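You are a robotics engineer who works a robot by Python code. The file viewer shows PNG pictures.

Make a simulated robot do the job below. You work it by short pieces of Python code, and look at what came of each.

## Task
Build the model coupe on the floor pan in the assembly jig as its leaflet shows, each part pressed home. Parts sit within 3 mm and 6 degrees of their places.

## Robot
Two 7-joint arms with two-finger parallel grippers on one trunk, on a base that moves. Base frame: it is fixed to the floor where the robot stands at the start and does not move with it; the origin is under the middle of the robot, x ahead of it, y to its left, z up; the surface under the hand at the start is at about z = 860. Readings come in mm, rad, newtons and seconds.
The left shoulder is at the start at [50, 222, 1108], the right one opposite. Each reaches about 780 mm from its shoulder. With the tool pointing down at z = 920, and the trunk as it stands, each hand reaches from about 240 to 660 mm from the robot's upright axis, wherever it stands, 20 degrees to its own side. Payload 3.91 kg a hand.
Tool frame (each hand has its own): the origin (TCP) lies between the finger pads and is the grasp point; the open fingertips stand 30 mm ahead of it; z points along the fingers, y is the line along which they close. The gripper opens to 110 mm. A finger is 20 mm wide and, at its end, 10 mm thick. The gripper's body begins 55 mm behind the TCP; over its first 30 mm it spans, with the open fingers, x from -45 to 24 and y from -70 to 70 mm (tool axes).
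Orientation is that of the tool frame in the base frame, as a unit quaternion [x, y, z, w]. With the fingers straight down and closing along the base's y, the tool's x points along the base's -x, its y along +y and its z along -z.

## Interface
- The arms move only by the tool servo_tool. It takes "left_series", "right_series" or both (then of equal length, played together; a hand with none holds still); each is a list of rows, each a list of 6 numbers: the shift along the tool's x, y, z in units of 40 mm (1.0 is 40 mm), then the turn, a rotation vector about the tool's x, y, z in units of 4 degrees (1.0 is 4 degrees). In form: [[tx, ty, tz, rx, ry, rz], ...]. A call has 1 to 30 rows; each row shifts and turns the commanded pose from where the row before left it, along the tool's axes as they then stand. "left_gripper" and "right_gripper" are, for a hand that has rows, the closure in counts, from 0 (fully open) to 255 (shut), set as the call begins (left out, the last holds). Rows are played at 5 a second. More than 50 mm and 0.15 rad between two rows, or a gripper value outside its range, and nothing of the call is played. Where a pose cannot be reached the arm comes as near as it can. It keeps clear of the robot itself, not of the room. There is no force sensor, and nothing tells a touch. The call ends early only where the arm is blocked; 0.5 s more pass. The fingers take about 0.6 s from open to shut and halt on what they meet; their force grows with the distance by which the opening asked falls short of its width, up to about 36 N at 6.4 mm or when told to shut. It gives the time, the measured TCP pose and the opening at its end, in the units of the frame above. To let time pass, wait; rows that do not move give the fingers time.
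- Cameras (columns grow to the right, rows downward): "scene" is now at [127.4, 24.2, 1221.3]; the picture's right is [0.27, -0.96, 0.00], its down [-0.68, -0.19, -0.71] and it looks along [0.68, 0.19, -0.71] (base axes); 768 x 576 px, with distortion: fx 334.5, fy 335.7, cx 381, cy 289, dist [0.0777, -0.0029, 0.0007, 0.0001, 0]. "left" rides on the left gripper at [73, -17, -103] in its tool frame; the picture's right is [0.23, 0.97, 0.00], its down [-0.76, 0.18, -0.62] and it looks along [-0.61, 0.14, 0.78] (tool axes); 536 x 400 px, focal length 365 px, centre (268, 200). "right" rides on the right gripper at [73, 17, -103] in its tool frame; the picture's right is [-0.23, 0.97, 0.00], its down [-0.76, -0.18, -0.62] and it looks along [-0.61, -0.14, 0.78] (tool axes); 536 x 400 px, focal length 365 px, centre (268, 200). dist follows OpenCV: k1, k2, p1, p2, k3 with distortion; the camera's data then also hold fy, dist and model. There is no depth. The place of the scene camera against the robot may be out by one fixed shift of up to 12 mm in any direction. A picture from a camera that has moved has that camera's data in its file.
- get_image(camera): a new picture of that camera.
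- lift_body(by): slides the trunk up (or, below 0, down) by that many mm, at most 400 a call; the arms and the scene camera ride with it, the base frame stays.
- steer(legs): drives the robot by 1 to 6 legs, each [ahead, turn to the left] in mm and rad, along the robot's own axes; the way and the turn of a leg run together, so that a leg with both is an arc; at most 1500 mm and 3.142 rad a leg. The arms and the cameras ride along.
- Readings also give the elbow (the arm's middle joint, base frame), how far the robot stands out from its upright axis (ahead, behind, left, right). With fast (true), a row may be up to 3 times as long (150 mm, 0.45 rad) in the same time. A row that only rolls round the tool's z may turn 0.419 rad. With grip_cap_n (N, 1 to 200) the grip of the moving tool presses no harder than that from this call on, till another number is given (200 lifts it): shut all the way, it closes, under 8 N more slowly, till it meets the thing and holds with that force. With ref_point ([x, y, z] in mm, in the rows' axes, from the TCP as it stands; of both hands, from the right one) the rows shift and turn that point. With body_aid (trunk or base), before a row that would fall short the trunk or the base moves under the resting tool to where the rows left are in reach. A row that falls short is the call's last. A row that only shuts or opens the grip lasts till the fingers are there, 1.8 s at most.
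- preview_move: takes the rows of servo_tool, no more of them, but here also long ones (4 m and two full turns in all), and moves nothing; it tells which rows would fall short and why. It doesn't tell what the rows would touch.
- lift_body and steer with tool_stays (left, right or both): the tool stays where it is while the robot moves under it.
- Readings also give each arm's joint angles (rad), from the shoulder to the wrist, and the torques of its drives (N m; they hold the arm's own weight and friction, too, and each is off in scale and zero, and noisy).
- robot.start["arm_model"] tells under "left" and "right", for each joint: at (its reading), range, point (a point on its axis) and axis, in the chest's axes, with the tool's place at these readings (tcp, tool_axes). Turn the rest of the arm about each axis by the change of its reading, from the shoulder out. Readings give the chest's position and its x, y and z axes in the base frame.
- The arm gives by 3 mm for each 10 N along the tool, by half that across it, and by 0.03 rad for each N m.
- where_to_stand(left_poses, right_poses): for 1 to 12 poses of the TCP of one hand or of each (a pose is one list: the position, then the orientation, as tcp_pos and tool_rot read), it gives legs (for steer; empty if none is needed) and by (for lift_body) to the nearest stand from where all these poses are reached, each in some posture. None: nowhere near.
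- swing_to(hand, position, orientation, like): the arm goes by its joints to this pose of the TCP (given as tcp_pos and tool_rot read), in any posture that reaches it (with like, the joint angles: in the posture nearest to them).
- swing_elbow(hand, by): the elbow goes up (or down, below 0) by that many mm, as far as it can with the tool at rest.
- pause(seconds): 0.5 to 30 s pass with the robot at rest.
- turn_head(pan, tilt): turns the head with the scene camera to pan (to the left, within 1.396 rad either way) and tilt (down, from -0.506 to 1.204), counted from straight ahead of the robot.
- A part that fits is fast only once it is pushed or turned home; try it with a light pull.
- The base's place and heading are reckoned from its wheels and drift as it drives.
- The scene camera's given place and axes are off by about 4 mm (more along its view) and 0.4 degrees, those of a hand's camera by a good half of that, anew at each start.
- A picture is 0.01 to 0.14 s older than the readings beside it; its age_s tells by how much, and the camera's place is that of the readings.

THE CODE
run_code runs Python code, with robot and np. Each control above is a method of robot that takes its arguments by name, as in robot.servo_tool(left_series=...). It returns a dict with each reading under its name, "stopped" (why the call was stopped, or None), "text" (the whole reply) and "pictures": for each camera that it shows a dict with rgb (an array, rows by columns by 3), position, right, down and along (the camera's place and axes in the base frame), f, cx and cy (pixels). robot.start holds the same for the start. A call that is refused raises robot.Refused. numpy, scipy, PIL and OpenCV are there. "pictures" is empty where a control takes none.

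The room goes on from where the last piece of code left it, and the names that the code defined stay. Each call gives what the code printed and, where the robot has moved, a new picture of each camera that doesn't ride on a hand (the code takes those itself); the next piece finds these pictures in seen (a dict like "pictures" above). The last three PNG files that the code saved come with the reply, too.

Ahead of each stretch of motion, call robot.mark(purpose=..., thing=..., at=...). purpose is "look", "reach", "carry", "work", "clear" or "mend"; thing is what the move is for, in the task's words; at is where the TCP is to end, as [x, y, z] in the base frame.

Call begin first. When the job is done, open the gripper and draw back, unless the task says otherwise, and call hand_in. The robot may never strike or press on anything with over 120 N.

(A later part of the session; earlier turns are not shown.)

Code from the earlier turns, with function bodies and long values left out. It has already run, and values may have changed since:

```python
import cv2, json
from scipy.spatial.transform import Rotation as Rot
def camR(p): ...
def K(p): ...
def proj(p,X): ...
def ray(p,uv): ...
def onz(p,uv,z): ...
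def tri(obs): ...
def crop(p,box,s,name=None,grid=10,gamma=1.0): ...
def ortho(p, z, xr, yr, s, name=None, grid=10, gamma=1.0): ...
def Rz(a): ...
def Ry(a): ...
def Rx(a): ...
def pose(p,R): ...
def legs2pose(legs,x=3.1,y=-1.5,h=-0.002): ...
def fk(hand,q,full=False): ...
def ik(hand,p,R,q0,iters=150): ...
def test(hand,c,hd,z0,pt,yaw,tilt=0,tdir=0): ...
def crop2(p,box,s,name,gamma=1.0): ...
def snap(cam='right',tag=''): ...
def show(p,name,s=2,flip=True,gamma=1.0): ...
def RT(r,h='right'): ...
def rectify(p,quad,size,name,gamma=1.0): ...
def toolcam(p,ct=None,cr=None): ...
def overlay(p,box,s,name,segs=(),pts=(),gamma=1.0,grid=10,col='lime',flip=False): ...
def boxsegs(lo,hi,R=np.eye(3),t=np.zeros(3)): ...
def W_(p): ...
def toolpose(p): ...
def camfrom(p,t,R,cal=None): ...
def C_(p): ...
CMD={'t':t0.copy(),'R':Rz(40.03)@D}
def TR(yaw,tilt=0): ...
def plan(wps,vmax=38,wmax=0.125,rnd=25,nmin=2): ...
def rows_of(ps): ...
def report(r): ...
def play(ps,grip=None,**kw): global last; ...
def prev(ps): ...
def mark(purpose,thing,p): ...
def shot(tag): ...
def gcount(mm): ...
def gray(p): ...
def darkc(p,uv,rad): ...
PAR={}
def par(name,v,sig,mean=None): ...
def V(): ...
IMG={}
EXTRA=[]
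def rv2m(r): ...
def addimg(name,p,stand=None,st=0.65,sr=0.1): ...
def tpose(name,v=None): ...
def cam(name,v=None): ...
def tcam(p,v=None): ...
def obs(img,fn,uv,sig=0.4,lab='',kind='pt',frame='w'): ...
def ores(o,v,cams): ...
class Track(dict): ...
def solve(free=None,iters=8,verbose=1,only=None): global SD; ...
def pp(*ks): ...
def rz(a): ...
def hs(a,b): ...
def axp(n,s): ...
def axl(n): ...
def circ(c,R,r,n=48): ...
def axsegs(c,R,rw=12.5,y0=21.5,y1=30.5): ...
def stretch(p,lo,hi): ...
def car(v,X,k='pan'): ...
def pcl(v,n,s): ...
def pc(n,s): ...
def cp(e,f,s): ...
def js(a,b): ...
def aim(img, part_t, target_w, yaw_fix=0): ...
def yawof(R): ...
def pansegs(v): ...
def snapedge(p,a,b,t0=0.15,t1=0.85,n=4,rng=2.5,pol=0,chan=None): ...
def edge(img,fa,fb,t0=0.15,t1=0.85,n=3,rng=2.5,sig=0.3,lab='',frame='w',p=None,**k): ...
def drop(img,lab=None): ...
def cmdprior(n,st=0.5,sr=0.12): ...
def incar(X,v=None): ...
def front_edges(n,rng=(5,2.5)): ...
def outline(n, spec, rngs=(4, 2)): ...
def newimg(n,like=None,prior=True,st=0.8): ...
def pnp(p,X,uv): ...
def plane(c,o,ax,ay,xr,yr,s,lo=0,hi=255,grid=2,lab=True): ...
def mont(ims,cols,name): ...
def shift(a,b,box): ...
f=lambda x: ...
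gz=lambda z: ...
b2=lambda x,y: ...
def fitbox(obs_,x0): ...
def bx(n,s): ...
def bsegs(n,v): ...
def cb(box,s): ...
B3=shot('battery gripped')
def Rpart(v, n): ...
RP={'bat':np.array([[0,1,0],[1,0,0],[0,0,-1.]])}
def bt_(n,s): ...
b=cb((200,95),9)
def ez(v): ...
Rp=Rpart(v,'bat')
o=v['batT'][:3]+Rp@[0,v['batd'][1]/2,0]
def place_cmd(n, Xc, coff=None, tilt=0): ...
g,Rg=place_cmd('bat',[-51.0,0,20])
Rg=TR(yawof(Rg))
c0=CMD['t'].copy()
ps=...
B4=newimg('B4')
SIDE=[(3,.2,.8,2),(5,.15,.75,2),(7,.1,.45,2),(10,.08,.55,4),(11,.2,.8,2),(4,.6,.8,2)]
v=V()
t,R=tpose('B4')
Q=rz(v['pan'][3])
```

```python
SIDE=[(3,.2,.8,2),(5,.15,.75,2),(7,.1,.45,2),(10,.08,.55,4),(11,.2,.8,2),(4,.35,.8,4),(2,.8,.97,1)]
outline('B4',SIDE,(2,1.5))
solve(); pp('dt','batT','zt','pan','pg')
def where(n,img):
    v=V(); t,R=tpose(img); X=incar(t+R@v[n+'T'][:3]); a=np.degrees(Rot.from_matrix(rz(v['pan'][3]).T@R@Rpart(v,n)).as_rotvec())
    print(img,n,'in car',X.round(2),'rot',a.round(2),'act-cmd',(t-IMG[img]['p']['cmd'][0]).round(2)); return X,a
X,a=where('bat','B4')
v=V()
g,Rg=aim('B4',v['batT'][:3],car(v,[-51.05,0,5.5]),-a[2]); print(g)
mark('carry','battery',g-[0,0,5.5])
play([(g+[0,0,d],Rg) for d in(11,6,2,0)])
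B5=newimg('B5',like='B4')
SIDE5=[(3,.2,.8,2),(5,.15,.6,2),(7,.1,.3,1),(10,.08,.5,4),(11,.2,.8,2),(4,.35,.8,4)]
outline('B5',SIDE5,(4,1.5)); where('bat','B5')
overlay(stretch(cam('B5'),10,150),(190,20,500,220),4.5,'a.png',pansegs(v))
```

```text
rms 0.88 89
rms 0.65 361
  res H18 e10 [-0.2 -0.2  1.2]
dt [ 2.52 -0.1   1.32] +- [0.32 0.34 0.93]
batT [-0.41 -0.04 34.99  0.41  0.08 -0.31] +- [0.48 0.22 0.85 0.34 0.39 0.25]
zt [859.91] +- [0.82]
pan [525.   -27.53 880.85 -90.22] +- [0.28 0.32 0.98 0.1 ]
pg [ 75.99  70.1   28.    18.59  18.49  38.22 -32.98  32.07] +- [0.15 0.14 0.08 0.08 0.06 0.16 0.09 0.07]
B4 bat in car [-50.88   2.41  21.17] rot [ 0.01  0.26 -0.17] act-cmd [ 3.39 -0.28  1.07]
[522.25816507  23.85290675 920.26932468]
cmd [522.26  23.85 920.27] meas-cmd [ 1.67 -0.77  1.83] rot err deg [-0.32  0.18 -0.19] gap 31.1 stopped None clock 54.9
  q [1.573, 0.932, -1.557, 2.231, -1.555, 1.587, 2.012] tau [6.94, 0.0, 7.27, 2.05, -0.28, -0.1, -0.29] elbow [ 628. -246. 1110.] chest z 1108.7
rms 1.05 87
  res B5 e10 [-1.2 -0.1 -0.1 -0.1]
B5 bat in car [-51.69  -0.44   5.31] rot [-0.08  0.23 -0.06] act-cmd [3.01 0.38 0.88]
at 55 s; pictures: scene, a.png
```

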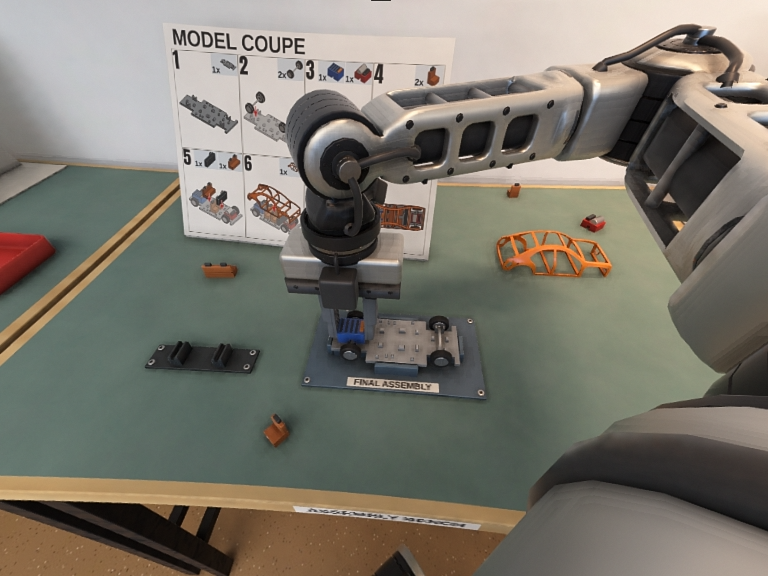

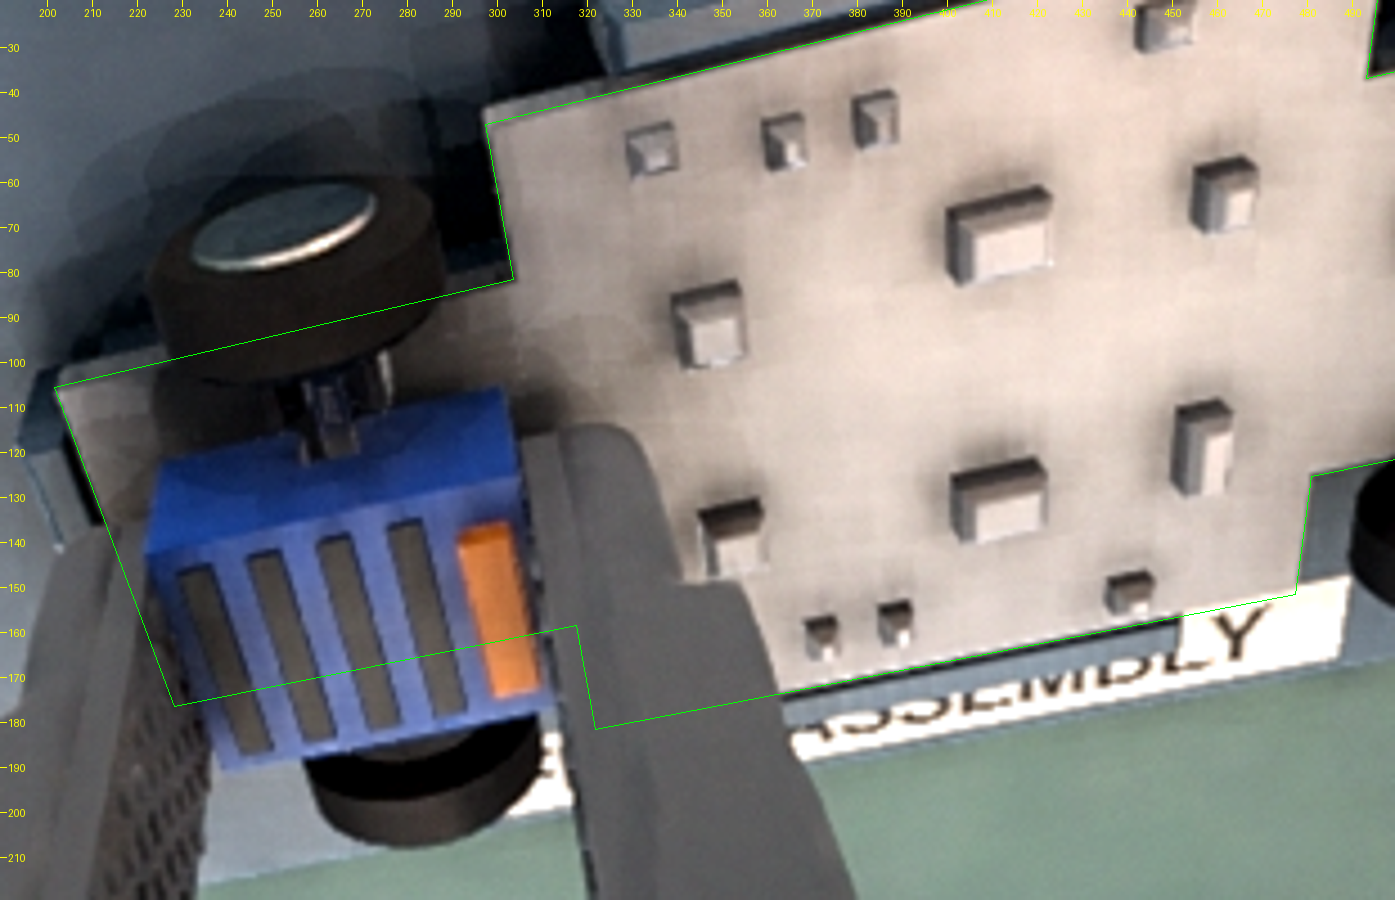

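```python
g,Rg=aim('B5',v['batT'][:3],car(v,[-51.1,0,0])); print(g)
gB=g.copy()
mark('work','battery: press home',g)
play([(g+[0,0,d],Rg) for d in(4.5,2.5,0.5,-2,-5,-8)])
B6=newimg('B6',prior=False); PAR['i_B6'][0][:3]=tpose('B5')[0]+[0.4,-0.6,-4]-IMG['B6']['t']
outline('B6',SIDE5,(5,1.5)); where('bat','B6')
mont([overlay(stretch(cam('B6'),10,150),(190,40,400,220),4,None,pansegs(v)),overlay(stretch(tcam(B6),10,150),(190,40,400,220),4,None,boxsegs(v['batd']*[-.5,-.5,0],v['batd']*[.5,.5,1],Rpart(v,'bat'),v['batT'][:3]))],2,'b.png')
```

```text
[522.69583037  23.25859131 914.9558821 ]
cmd [522.7   23.26 906.96] meas-cmd [1.77 0.36 9.64] rot err deg [ 0.07 -0.25 -0.08] gap 31.1 stopped None clock 56.6
  q [1.567, 0.934, -1.583, 2.232, -1.583, 1.562, 2.011] tau [2.61, -1.03, 0.68, 1.24, -0.4, -0.69, -0.28] elbow [ 624. -244. 1111.] chest z 1110.7
rms 0.96 87
B6 bat in car [-50.97   0.35   0.87] rot [ 0.26  0.34 -0.16] act-cmd [3.16 0.18 9.76]
at 57 s; pictures: scene, b.png
```

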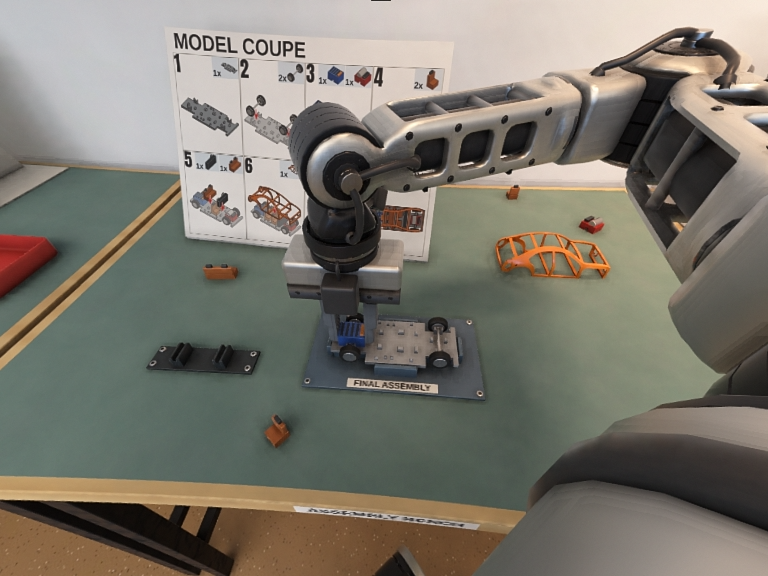

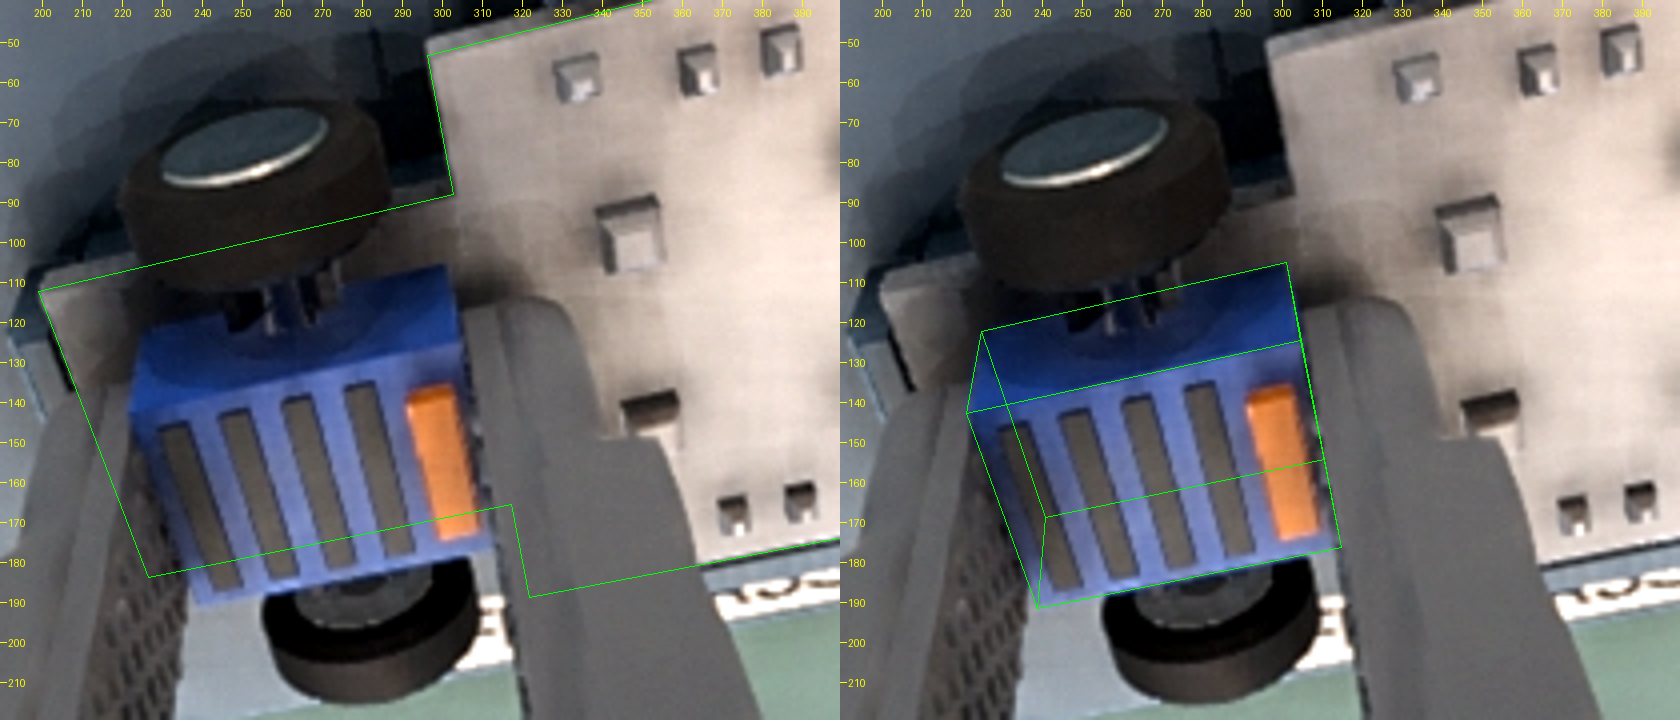

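```python
mark('work','battery: light pull',g+[0,0,1])
play([(g+[0,0,d],Rg) for d in(-4,-0.5,1.5,2.8)])
B7=newimg('B7',prior=False); PAR['i_B7'][0][:3]=tpose('B6')[0]-IMG['B7']['t']
outline('B7',SIDE5,(4,1.5)); where('bat','B7')
def shift(a,b,box):
    A=gray(a)[box[1]:box[3],box[0]:box[2]]; w=np.eye(2,3,dtype=np.float32); w[0,2]=box[0]; w[1,2]=box[1]
    try: cc,w=cv2.findTransformECC(A,gray(b),w,cv2.MOTION_TRANSLATION,(3,100,1e-6),None,3)
    except Exception: return None
    return (w[:,2]-box[:2]).round(2)
for p in(B5,B7): print('peg',shift(B6,p,(332,82,362,114)),'peg2',shift(B6,p,(398,62,435,95)),'bat',shift(B6,p,(245,130,300,178)),'screw',shift(B6,p,(105,25,145,55)),'holder',shift(B6,p,(40,185,110,235)))
mont([crop(stretch(p,10,150),(100,10,500,240),3.5) for p in(B6,B7)],1,'b.png')
```

```text
cmd [522.7   23.26 917.76] meas-cmd [1.62 0.53 3.34] rot err deg [ 0.02  0.11 -0.08] gap 31.1 stopped None clock 57.6
  q [1.573, 0.935, -1.576, 2.236, -1.573, 1.567, 2.011] tau [7.06, -0.09, 7.95, 1.7, -0.17, -0.06, -0.2] elbow [ 625. -247. 1110.] chest z 1109.6
rms 1.1 87
  res B7 e10 [-1.5  0.3 -0.  -0.1]
B7 bat in car [-50.96   0.31   1.32] rot [ 0.12  0.44 -0.13] act-cmd [ 3.2   0.11 -0.59]
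peg [-0.01 -6.49] peg2 [-1.12 -6.31] bat [-0.   -0.09] screw [ 2.59 -3.52] holder [ 3.03 -5.01]
peg [-0.06 -0.06] peg2 [-0.15 -0.09] bat [ 0.01 -0.01] screw [ 1.37 -1.21] holder [ 1.4  -2.41]
at 58 s; pictures: scene, b.png
```

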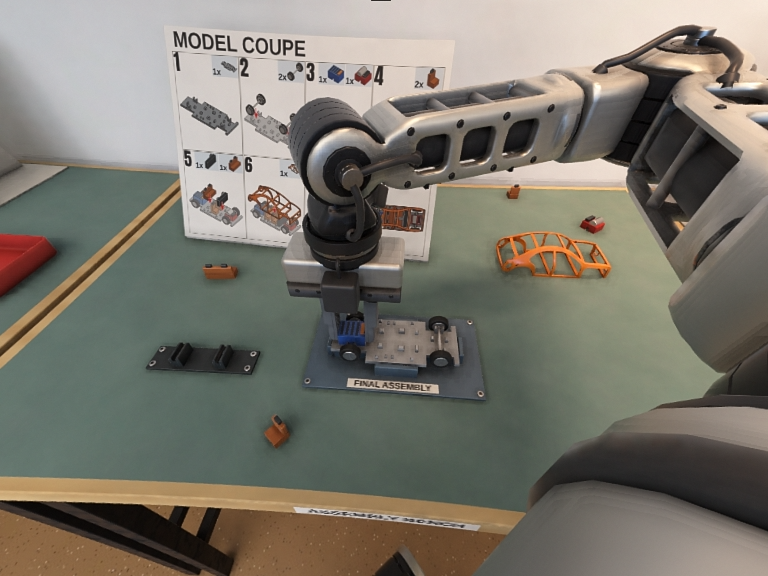

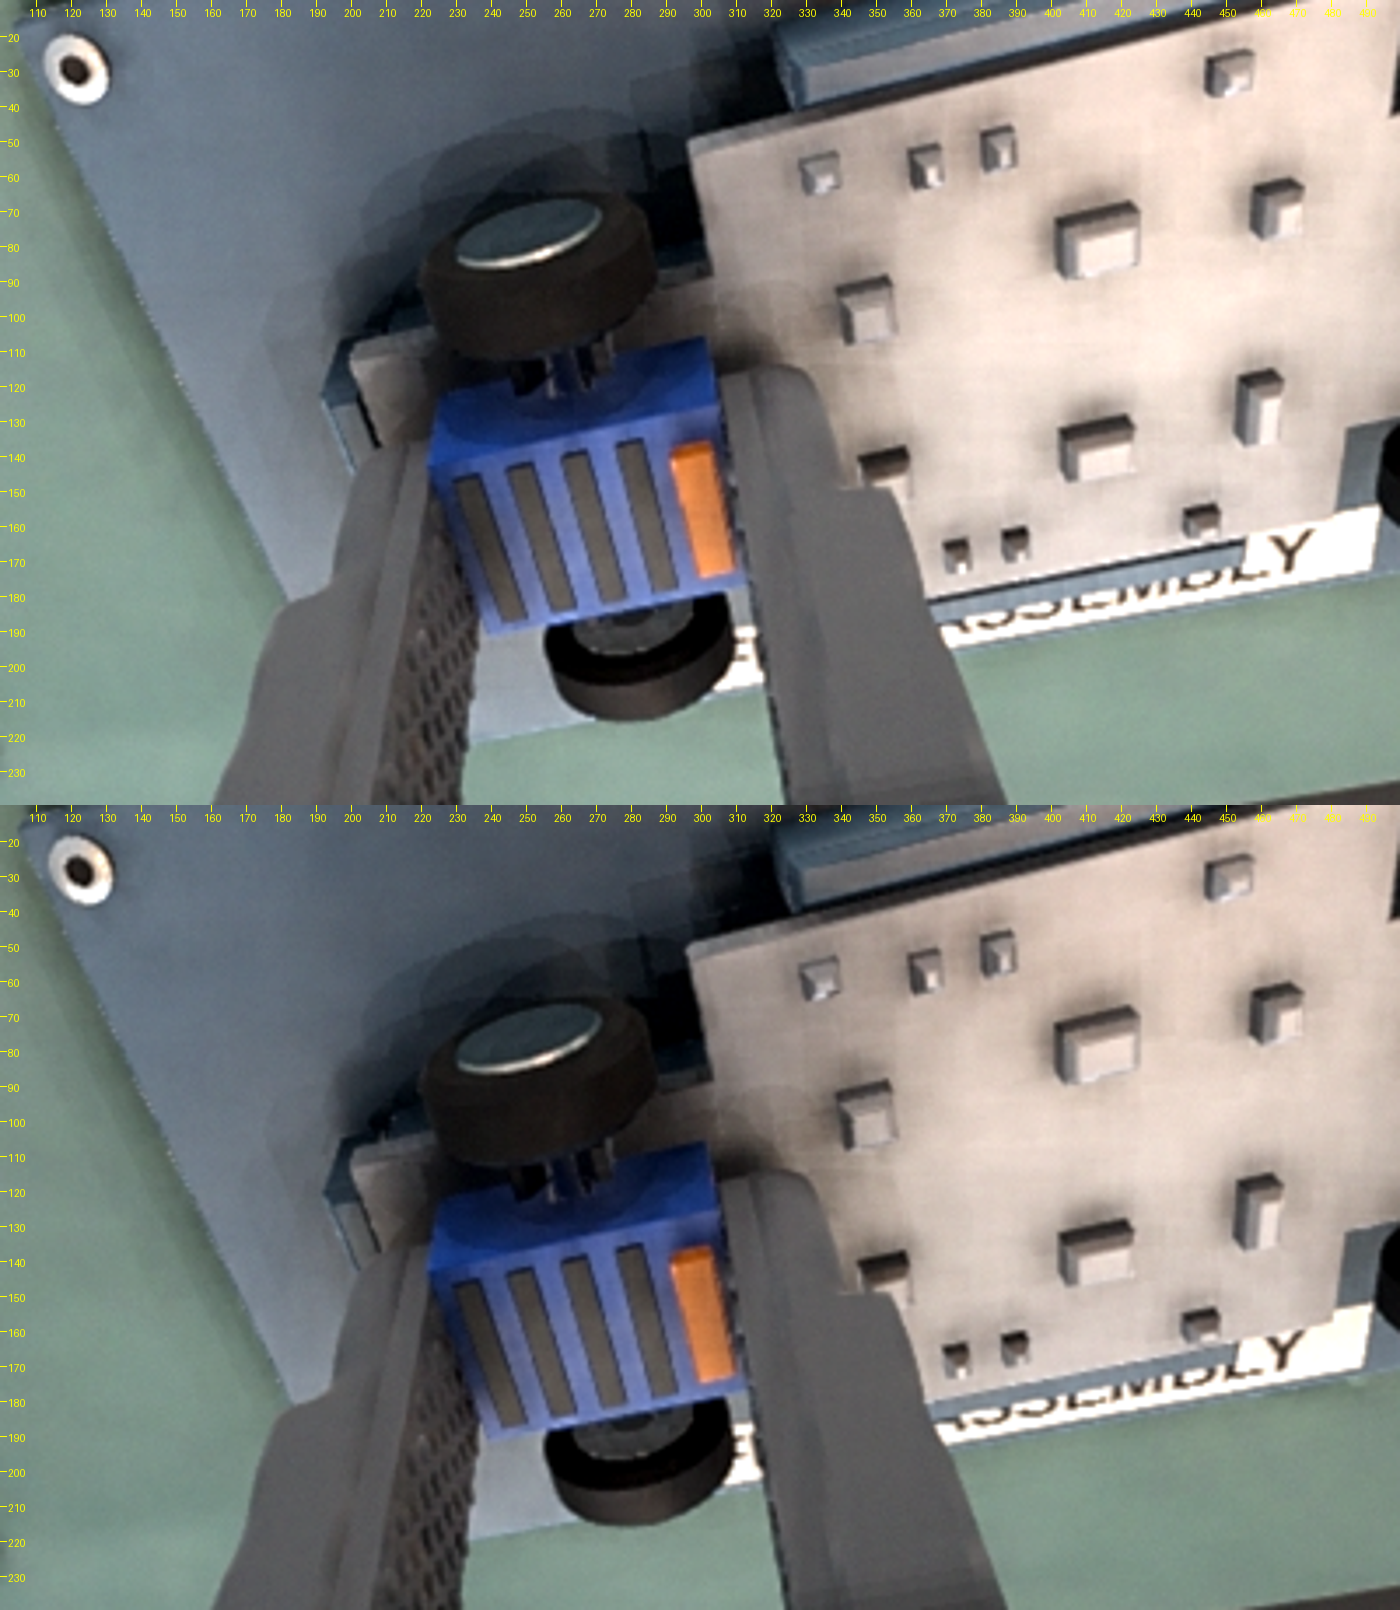

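```python
mark('clear','battery',g+[0,0,45])
play([(g+[0,0,d],Rg) for d in(1,0.2)])
play([(CMD['t'],Rg)],grip=gcount(44))
B8=shot('battery let go')
ge=np.array([818,-366.3,942])
c0=CMD['t'].copy()
ps=plan([((c0[0],c0[1],962),Rg),((572,-175,968),TR(-130)),((775,-335,968),TR(-58)),(ge,TR(-53))],rnd=28)
prev(ps)
mark('reach','engine',ge-[0,0,50])
play(ps)
E1=newimg('E1')
par('eng',[819.5,-366,37],10); par('engd',[26.5,23.6,12.2],3)
show(E1,'r.png',2.4,gamma=0.8)
overlay(cam('E1'),(220,55,320,145),12,'a.png',bsegs('eng',V()),gamma=0.8)
```

```text
cmd [522.7   23.26 915.16] meas-cmd [2.65 0.12 3.54] rot err deg [-0.11  0.02 -0.08] gap 31.1 stopped None clock 58.2
  q [1.567, 0.935, -1.578, 2.236, -1.578, 1.566, 2.011] tau [6.35, -0.8, 6.38, 1.24, -0.36, -0.12, -0.18] elbow [ 627. -245. 1111.] chest z 1109.7
cmd [522.7   23.26 915.16] meas-cmd [ 0.97 -0.29  1.44] rot err deg [-0.11  0.02 -0.08] gap 44.0 stopped None clock 58.8
  q [1.566, 0.935, -1.58, 2.236, -1.581, 1.564, 2.012] tau [6.53, -0.52, 6.99, 1.36, -0.23, -0.09, -0.23] elbow [ 628. -247. 1109.] chest z 1109.7
22 rows: every row is in reach
cmd [ 818.  -366.3  942. ] meas-cmd [1.31 0.18 2.2 ] rot err deg [ 0.25 -0.05  0.1 ] gap 44.0 stopped None clock 63.6
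  q [1.525, 1.587, -1.426, 1.124, -1.611, 1.658, -1.979] tau [3.41, 0.22, 7.29, 1.97, -0.28, -0.17, -0.17] elbow [ 538. -416. 1112.] chest z 1106.1
at 64 s; pictures: scene, r.png, a.png
```

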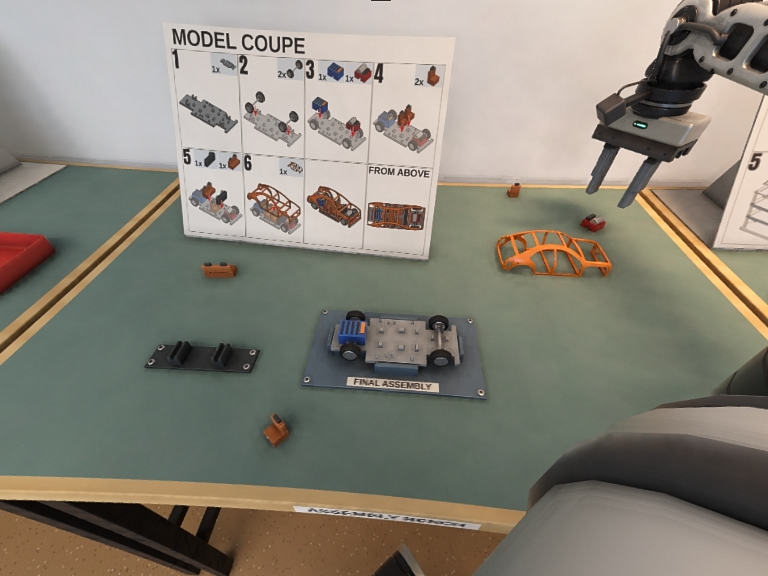

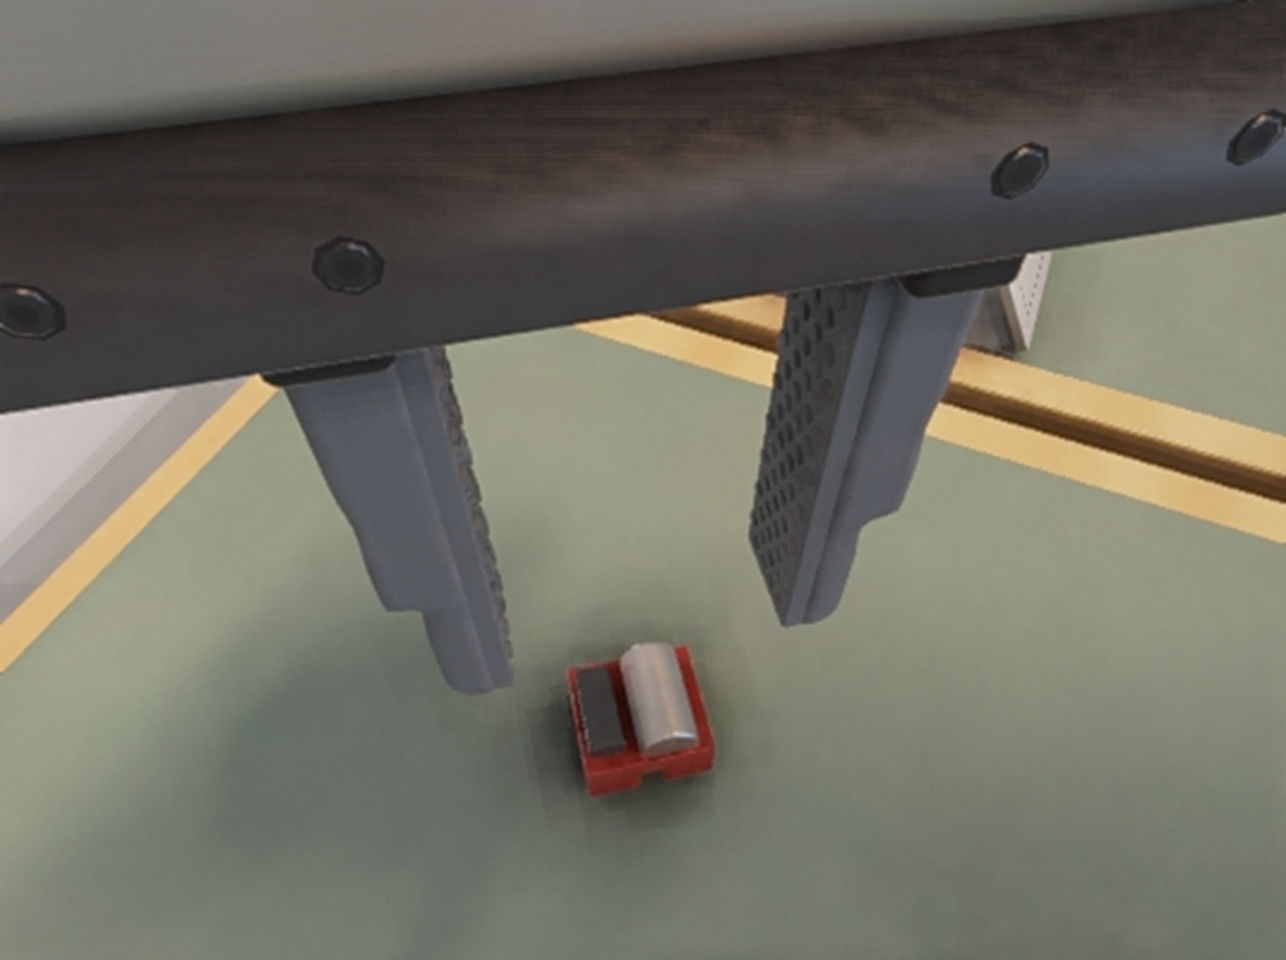

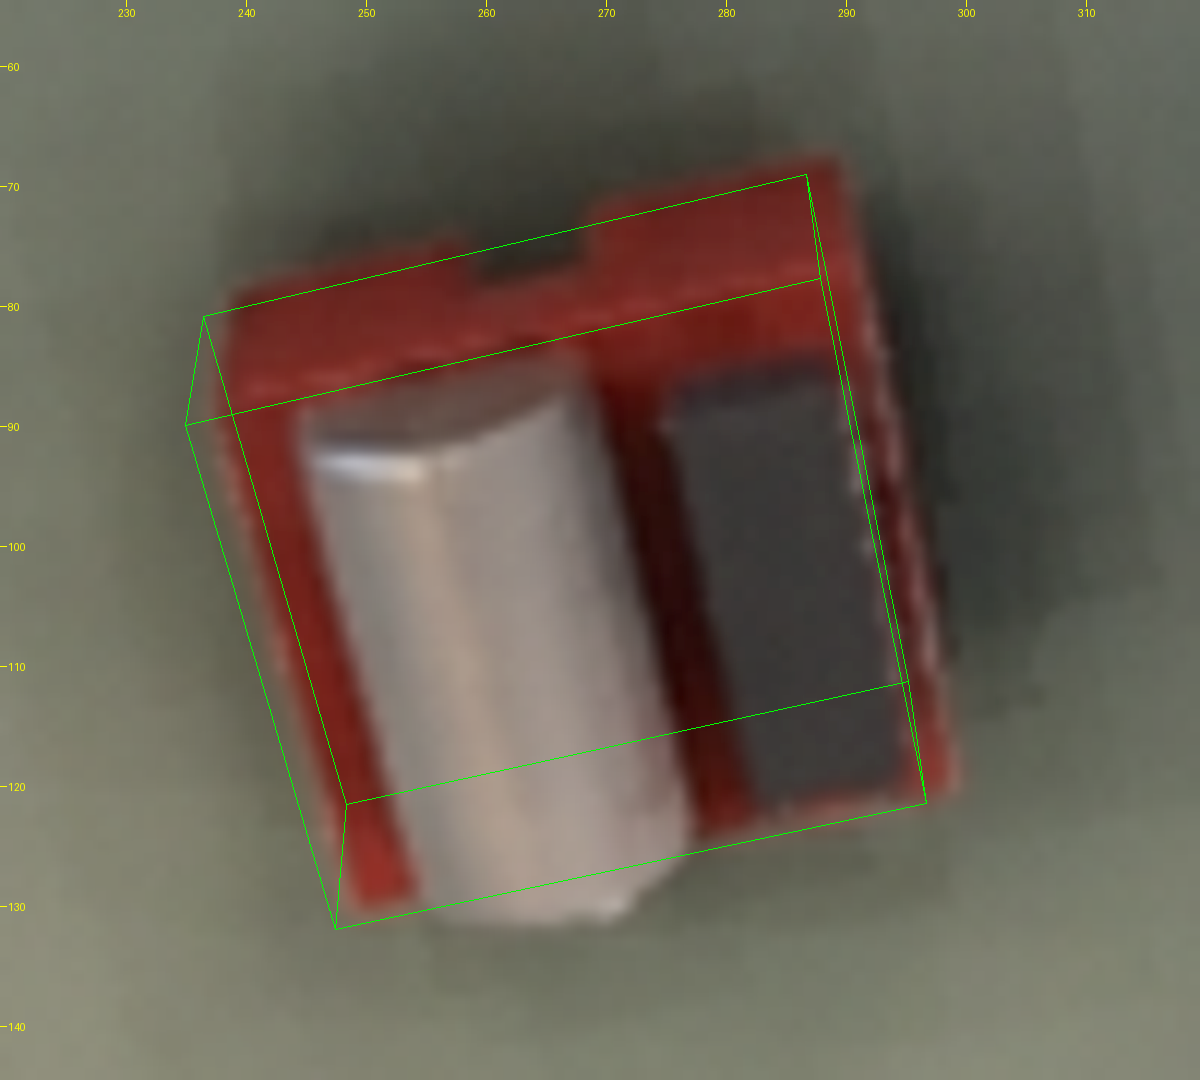

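```python
drop('B6'); drop('B7')
b=cb((220,55),12)
for s_,xy in [((-1,1,0),(229,291)),((1,1,0),(840,153)),((-1,1,1),(211,403)),((1,1,1),(860,262)),((-1,-1,1),(355,913)),((1,-1,1),(965,792))]: obs('E1',bx('eng',s_),b(*xy),0.4,'eng')
solve(); pp('eng','engd','zt','i_E1')
v=V(); print(tpose('E1')[0]-E1['cmd'][0],yawof(tpose('E1')[1]))
dy=v['eng'][2]-90-yawof(tpose('E1')[1])
g,Rg=aim('E1',[0,0,33.7],[v['eng'][0],v['eng'][1],v['zt'][0]],dy); print(g,dy)
mark('reach','engine',g)
play(plan([(g+[0,0,25],Rg),(g,Rg)],vmax=20,rnd=8))
E2=newimg('E2',like='E1')
play([(CMD['t'],CMD['R'])],grip=255)
E3=shot('engine gripped')
overlay(cam('E2'),(205,90,330,200),9,'a.png',bsegs('eng',V()),gamma=0.8)
crop(E3,(205,90,330,200),9,'b.png',gamma=0.8)
```

```text
rms 0.69 400
  res H18 e10 [-0.2 -0.2  1.3]
  res B5 e10 [-1.2 -0.  -0.  -0. ]
eng [ 820.03 -365.44   36.58] +- [0.54 0.66 0.31]
engd [26.73 23.52 12.64] +- [0.22 0.28 0.52]
zt [859.98] +- [0.82]
i_E1 [ 0.03 -1.25 -0.93 -0.09  0.07  0.04] +- [0.46 0.47 0.46 0.08 0.08 0.08]
[1.56013168 0.81072259 0.31413648] -52.938561272918186
[ 818.42664981 -366.35888832  893.36395336] -0.48180784700596746
cmd [ 818.43 -366.36  893.36] meas-cmd [0.01 1.56 2.74] rot err deg [ 0.09 -0.07 -0.03] gap 44.0 stopped None clock 64.8
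  q [1.422, 1.587, -1.506, 1.126, -1.532, 1.492, -1.967] tau [3.14, 1.07, 7.02, 1.07, -0.12, -0.16, -0.26] elbow [ 541. -414. 1107.] chest z 1106.1
cmd [ 818.43 -366.36  893.36] meas-cmd [0.11 1.52 2.54] rot err deg [ 0.09 -0.07 -0.03] gap 26.3 stopped None clock 65.6
  q [1.421, 1.587, -1.506, 1.126, -1.531, 1.492, -1.967] tau [3.4, 1.16, 7.35, 1.37, -0.19, -0.1, -0.21] elbow [ 534. -418. 1108.] chest z 1106.1
at 66 s; pictures: scene, a.png, b.png
```

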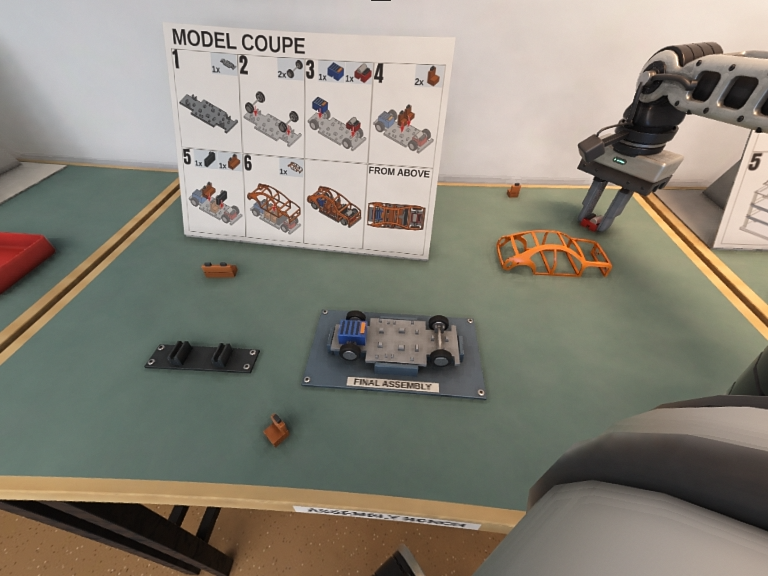

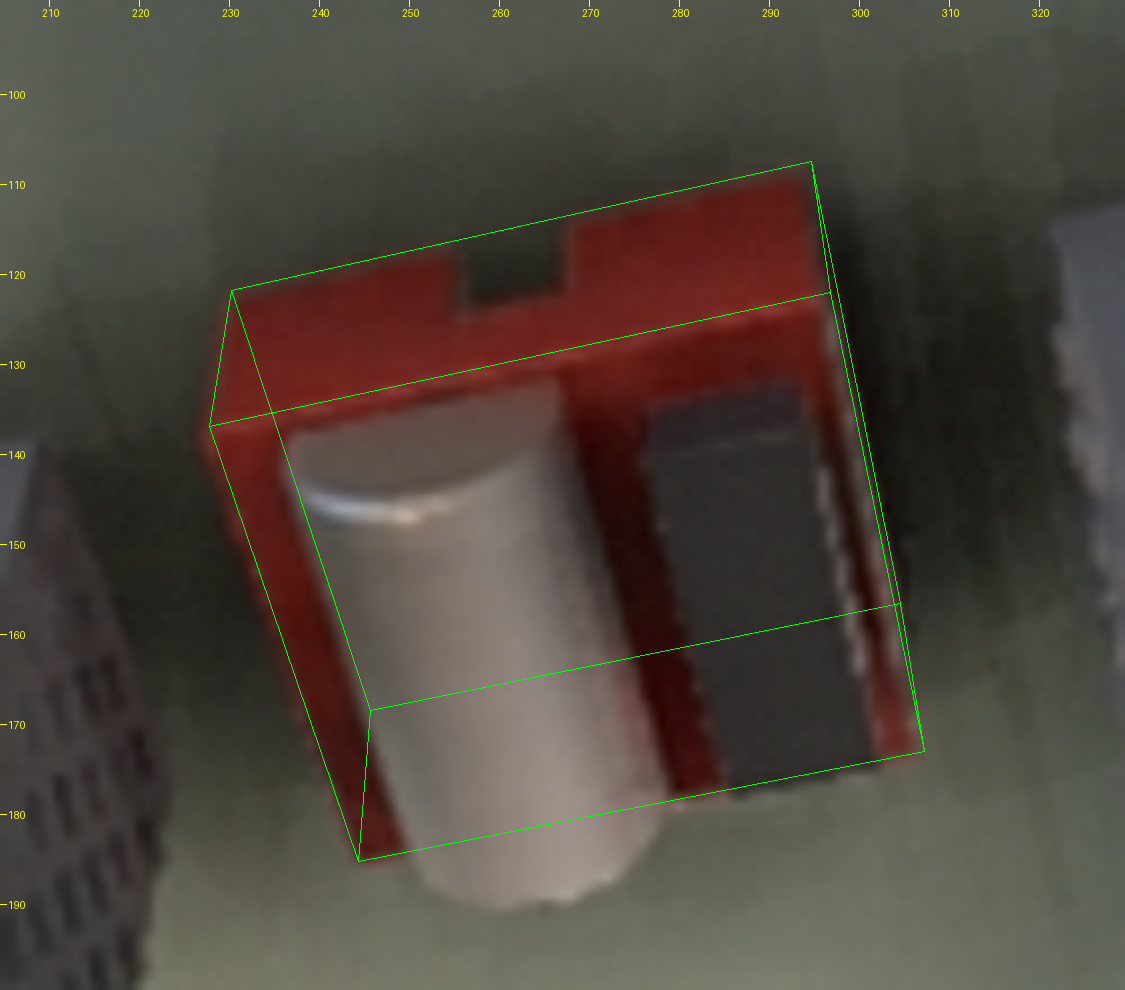

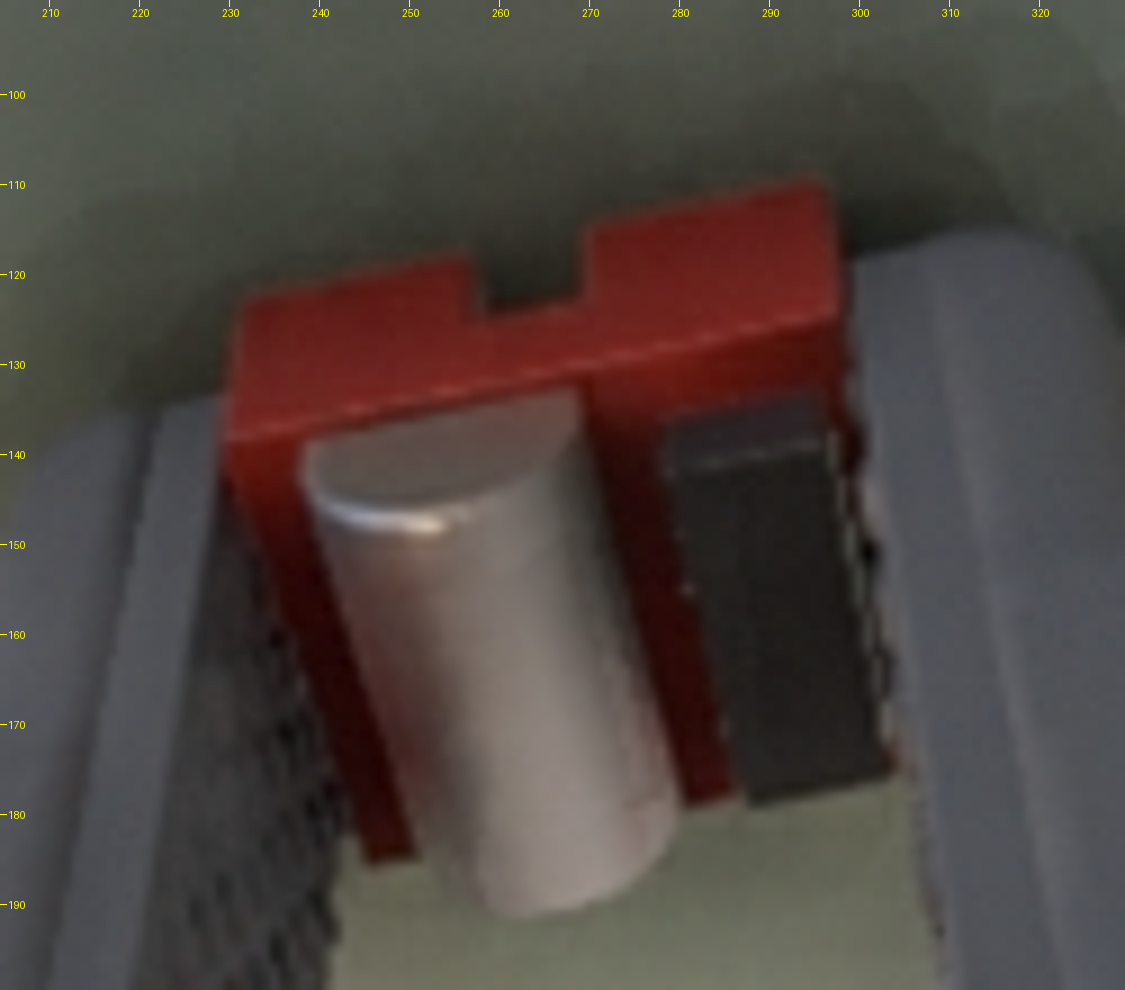

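```python
b=cb((205,90),9)
for s_,xy in [((-1,1,0),(224,298)),((1,1,0),(806,174)),((-1,1,1),(198,436)),((1,1,1),(827,302)),((-1,-1,1),(356,868)),((1,-1,1),(918,759))]: obs('E2',bx('eng',s_),b(*xy),0.45,'eng')
RP['eng']=RP['bat']; par('engT',[0,0,33.7,0,0,0],np.array([3,1,3,0.5,0.5,0.5]))
for s_,xy in [((-1,1,0),(243,296)),((1,1,0),(826,176)),((-1,1,1),(220,441)),((1,1,1),(845,311)),((-1,-1,1),(365,868))]: obs('E3',bt_('eng',s_),b(*xy),0.4,'eng',frame='t')
obs('E3',lambda v:[bt_('eng',(-1,-1,1))(v),bt_('eng',(1,-1,1))(v)],b(712,803),0.4,'eng','ln','t')
EXTRA.append(lambda v:(v['engd'][0]-27.1)/0.2)
def ontable(n,img):
    def e(v):
        t,R=tpose(img,v); return ((t+R@v[n+'T'][:3])[2]-v['zt'][0])/0.15
    EXTRA.append(e)
ontable('eng','E2')
def seated(n,img,Xc,sig):
    def e(v):
        t,R=tpose(img,v); return (incar(t+R@v[n+'T'][:3],v)-Xc)/np.array(sig)
    EXTRA.append(e)
outline('B6',SIDE5,(1.5,1.5)); PAR['i_B6'][2][:3]=1.2
seated('bat','B6',[-51.05,0,0],[0.3,0.3,0.2])
solve(); pp('engT','engd','batT','zt','pan','dt','dr','coff')
where('bat','B6'); where('bat','B5')
v=V(); off=tpose('B5')[0]-B5['cmd'][0]
g,Rg=place_cmd('eng',[53.9,0,14],coff=off); print(g,yawof(Rg)); Rg=TR(yawof(Rg))
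c0=CMD['t'].copy()
ps=plan([((c0[0],c0[1],963),CMD['R']),((690,-270,968),TR(-100)),((580,-150,965),TR(-160)),((g[0],g[1],955),Rg),(g,Rg)],rnd=25)
prev(ps)
mark('carry','engine',g-[0,0,14])
play(ps)
E4=newimg('E4',like='B5',prior=False)
show(E4,'r.png',2.4,gamma=0.8)
overlay(stretch(cam('E4'),10,150),(0,0,420,250),3.5,'a.png',pansegs(V()),[js(a,b_)(V()) for a in(1,-1) for b_ in(1,-1)],grid=20)
```

```text
rms 1.1 101
  res B6 e10 [-1.8  0.4  0.3  0.3]
rms 0.93 101
rms 0.68 449
  res H18 e10 [-0.2 -0.2  1.3]
  res B5 e10 [-1.2 -0.  -0.  -0. ]
engT [-0.7   0.29 33.73 -0.14  0.38  0.22] +- [0.36 0.21 0.82 0.38 0.42 0.28]
engd [26.97 23.52 12.77] +- [0.12 0.16 0.24]
batT [-5.700e-01 -2.000e-02  3.522e+01  4.200e-01  7.000e-02 -3.200e-01] +- [0.26 0.19 0.77 0.33 0.38 0.24]
zt [859.74] +- [0.75]
pan [524.88 -27.59 881.4  -90.21] +- [0.25 0.27 0.8  0.09]
dt [ 2.83 -0.05  0.87] +- [0.28 0.32 0.79]
dr [ 0.14 -0.05 -0.09] +- [0.07 0.09 0.08]
coff [ 1.59  0.38 -0.02  0.    0.    0.  ] +- [0.23 0.23 0.23 0.   0.   0.  ]
B6 bat in car [-5.107e+01 -5.000e-02  4.000e-02] rot [ 0.26  0.33 -0.18] act-cmd [2.76 0.25 9.7 ]
B5 bat in car [-51.79  -0.84   4.5 ] rot [-0.07  0.23 -0.09] act-cmd [2.63 0.45 0.84]
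[522.98507245 -81.72358266 928.27113102] 179.90313053398503
22 rows: every row is in reach
cmd [522.99 -81.72 928.27] meas-cmd [ 0.55 -0.28  2.63] rot err deg [ 0.2  -0.16  0.17] gap 26.3 stopped None clock 70.5
  q [1.443, 1.367, -1.382, 2.496, -1.538, 1.627, 1.829] tau [3.74, 0.07, 5.53, 1.6, -0.24, -0.13, -0.11] elbow [ 579. -363. 1104.] chest z 1108.5
at 70 s; pictures: scene, r.png, a.png
```

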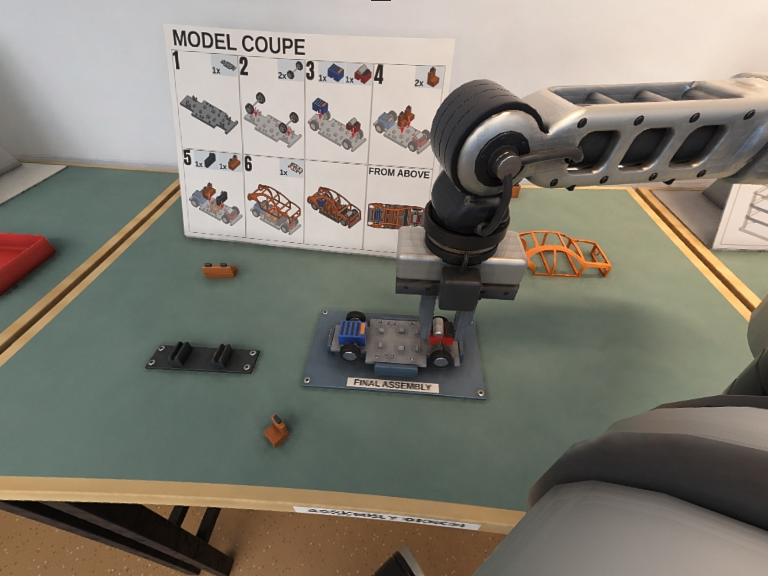

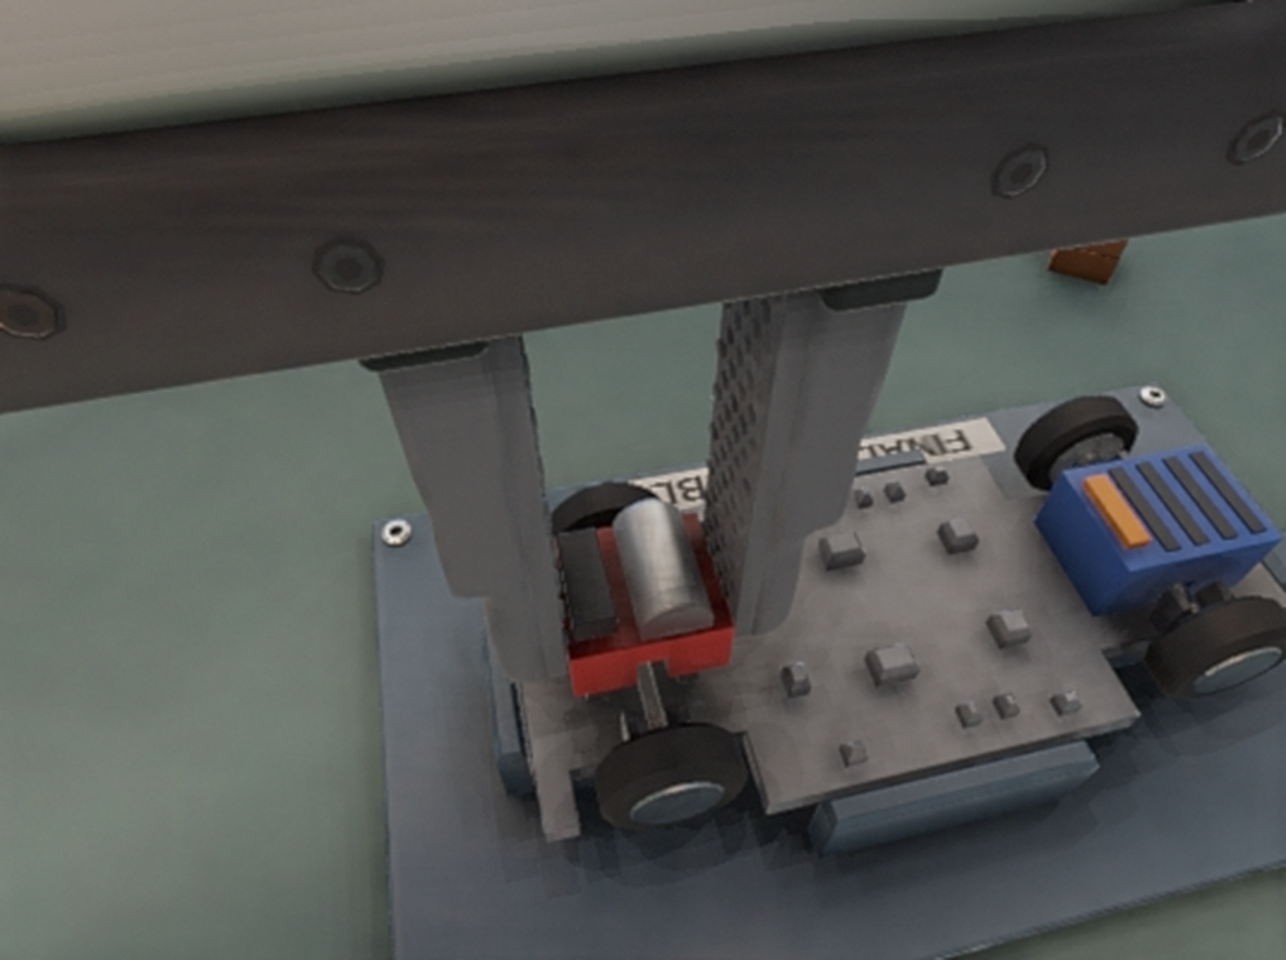

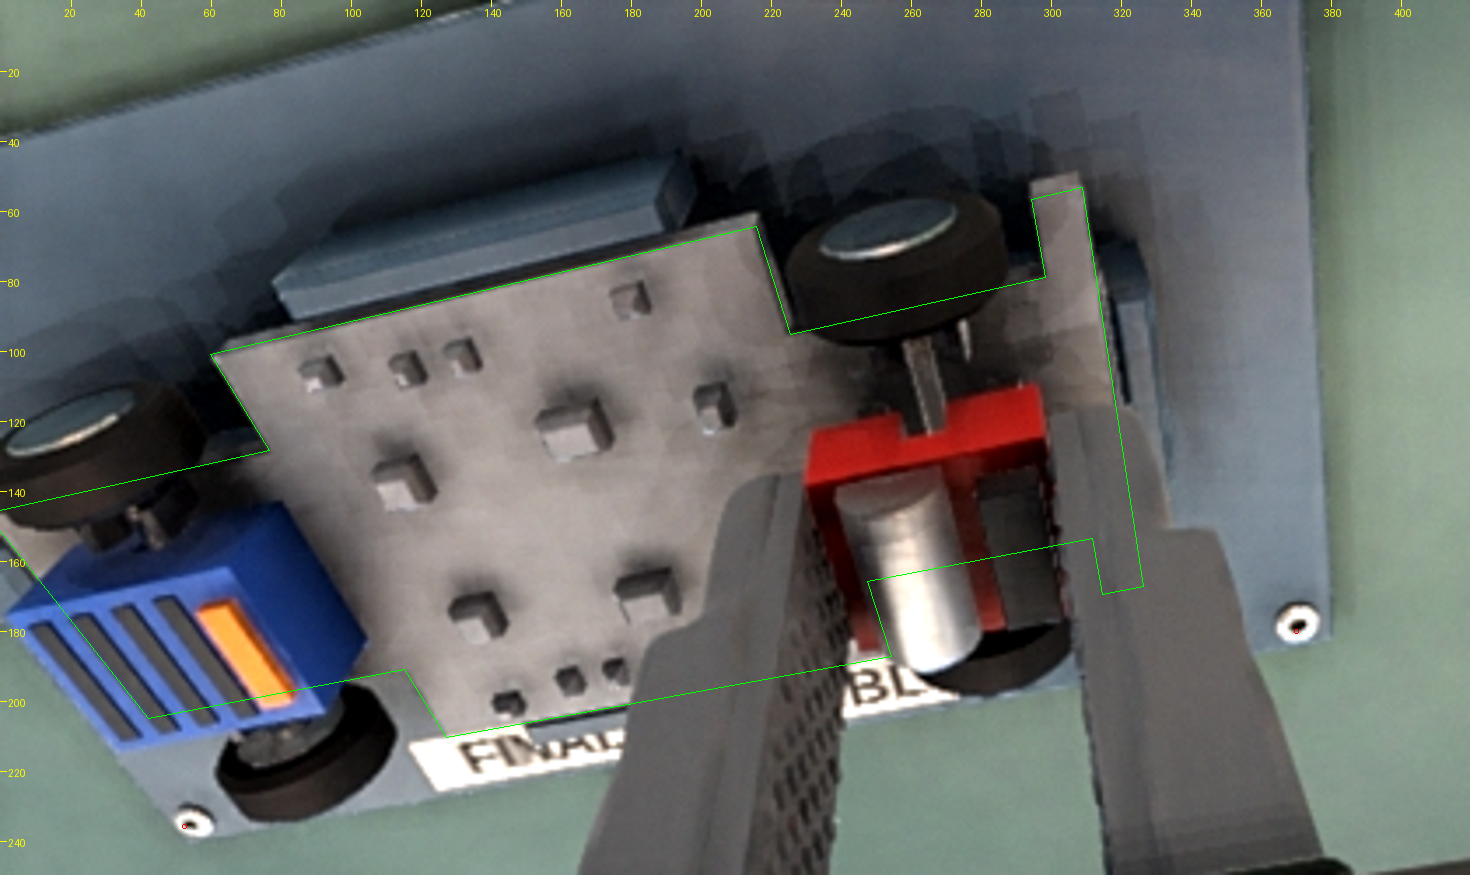

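```python
def relax(n): PAR['i_'+n][2][:]=[1.2,1.2,0.8,np.radians(.1),np.radians(.1),np.radians(.4)]
relax('E4')
SIDEF=[(3,.15,.85,2),(4,.05,.9,5),(5,.15,.85,2),(1,.15,.8,2),(15,.78,.97,2),(10,.2,.38,2)]
outline('E4',SIDEF,(3,1.5)); X,a=where('eng','E4')
v=V(); Q=rz(v['pan'][3])
def csegs(n,Xc,v=None):
    v=v or V(); d=v[n+'d']; return boxsegs(d*[-.5,-.5,0],d*[.5,.5,1],rz(v['pan'][3]),car(v,Xc))
overlay(stretch(cam('E4'),0,140),(0,40,330,230),4.8,'a.png',pansegs(v)+csegs('bat',[-51.05,0,0]),grid=20)
plane(cam('E4'),car(v,[0,0,0]),Q[:,0],Q[:,1],(-40,45),(-36,36),15,30,150,2).save('b.png')
overlay(stretch(tcam(E4),10,150),(205,90,330,200),6,'c.png',boxsegs(v['engd']*[-.5,-.5,0],v['engd']*[.5,.5,1],Rpart(v,'eng'),v['engT'][:3]))
```

```text
rms 1.1 104
  res E4 e3 [1.4 1.4]
E4 eng in car [53.52  0.12 14.19] rot [ 0.47  0.06 -0.23] act-cmd [2.47 0.79 1.04]
at 70 s; pictures: a.png, b.png, c.png
```

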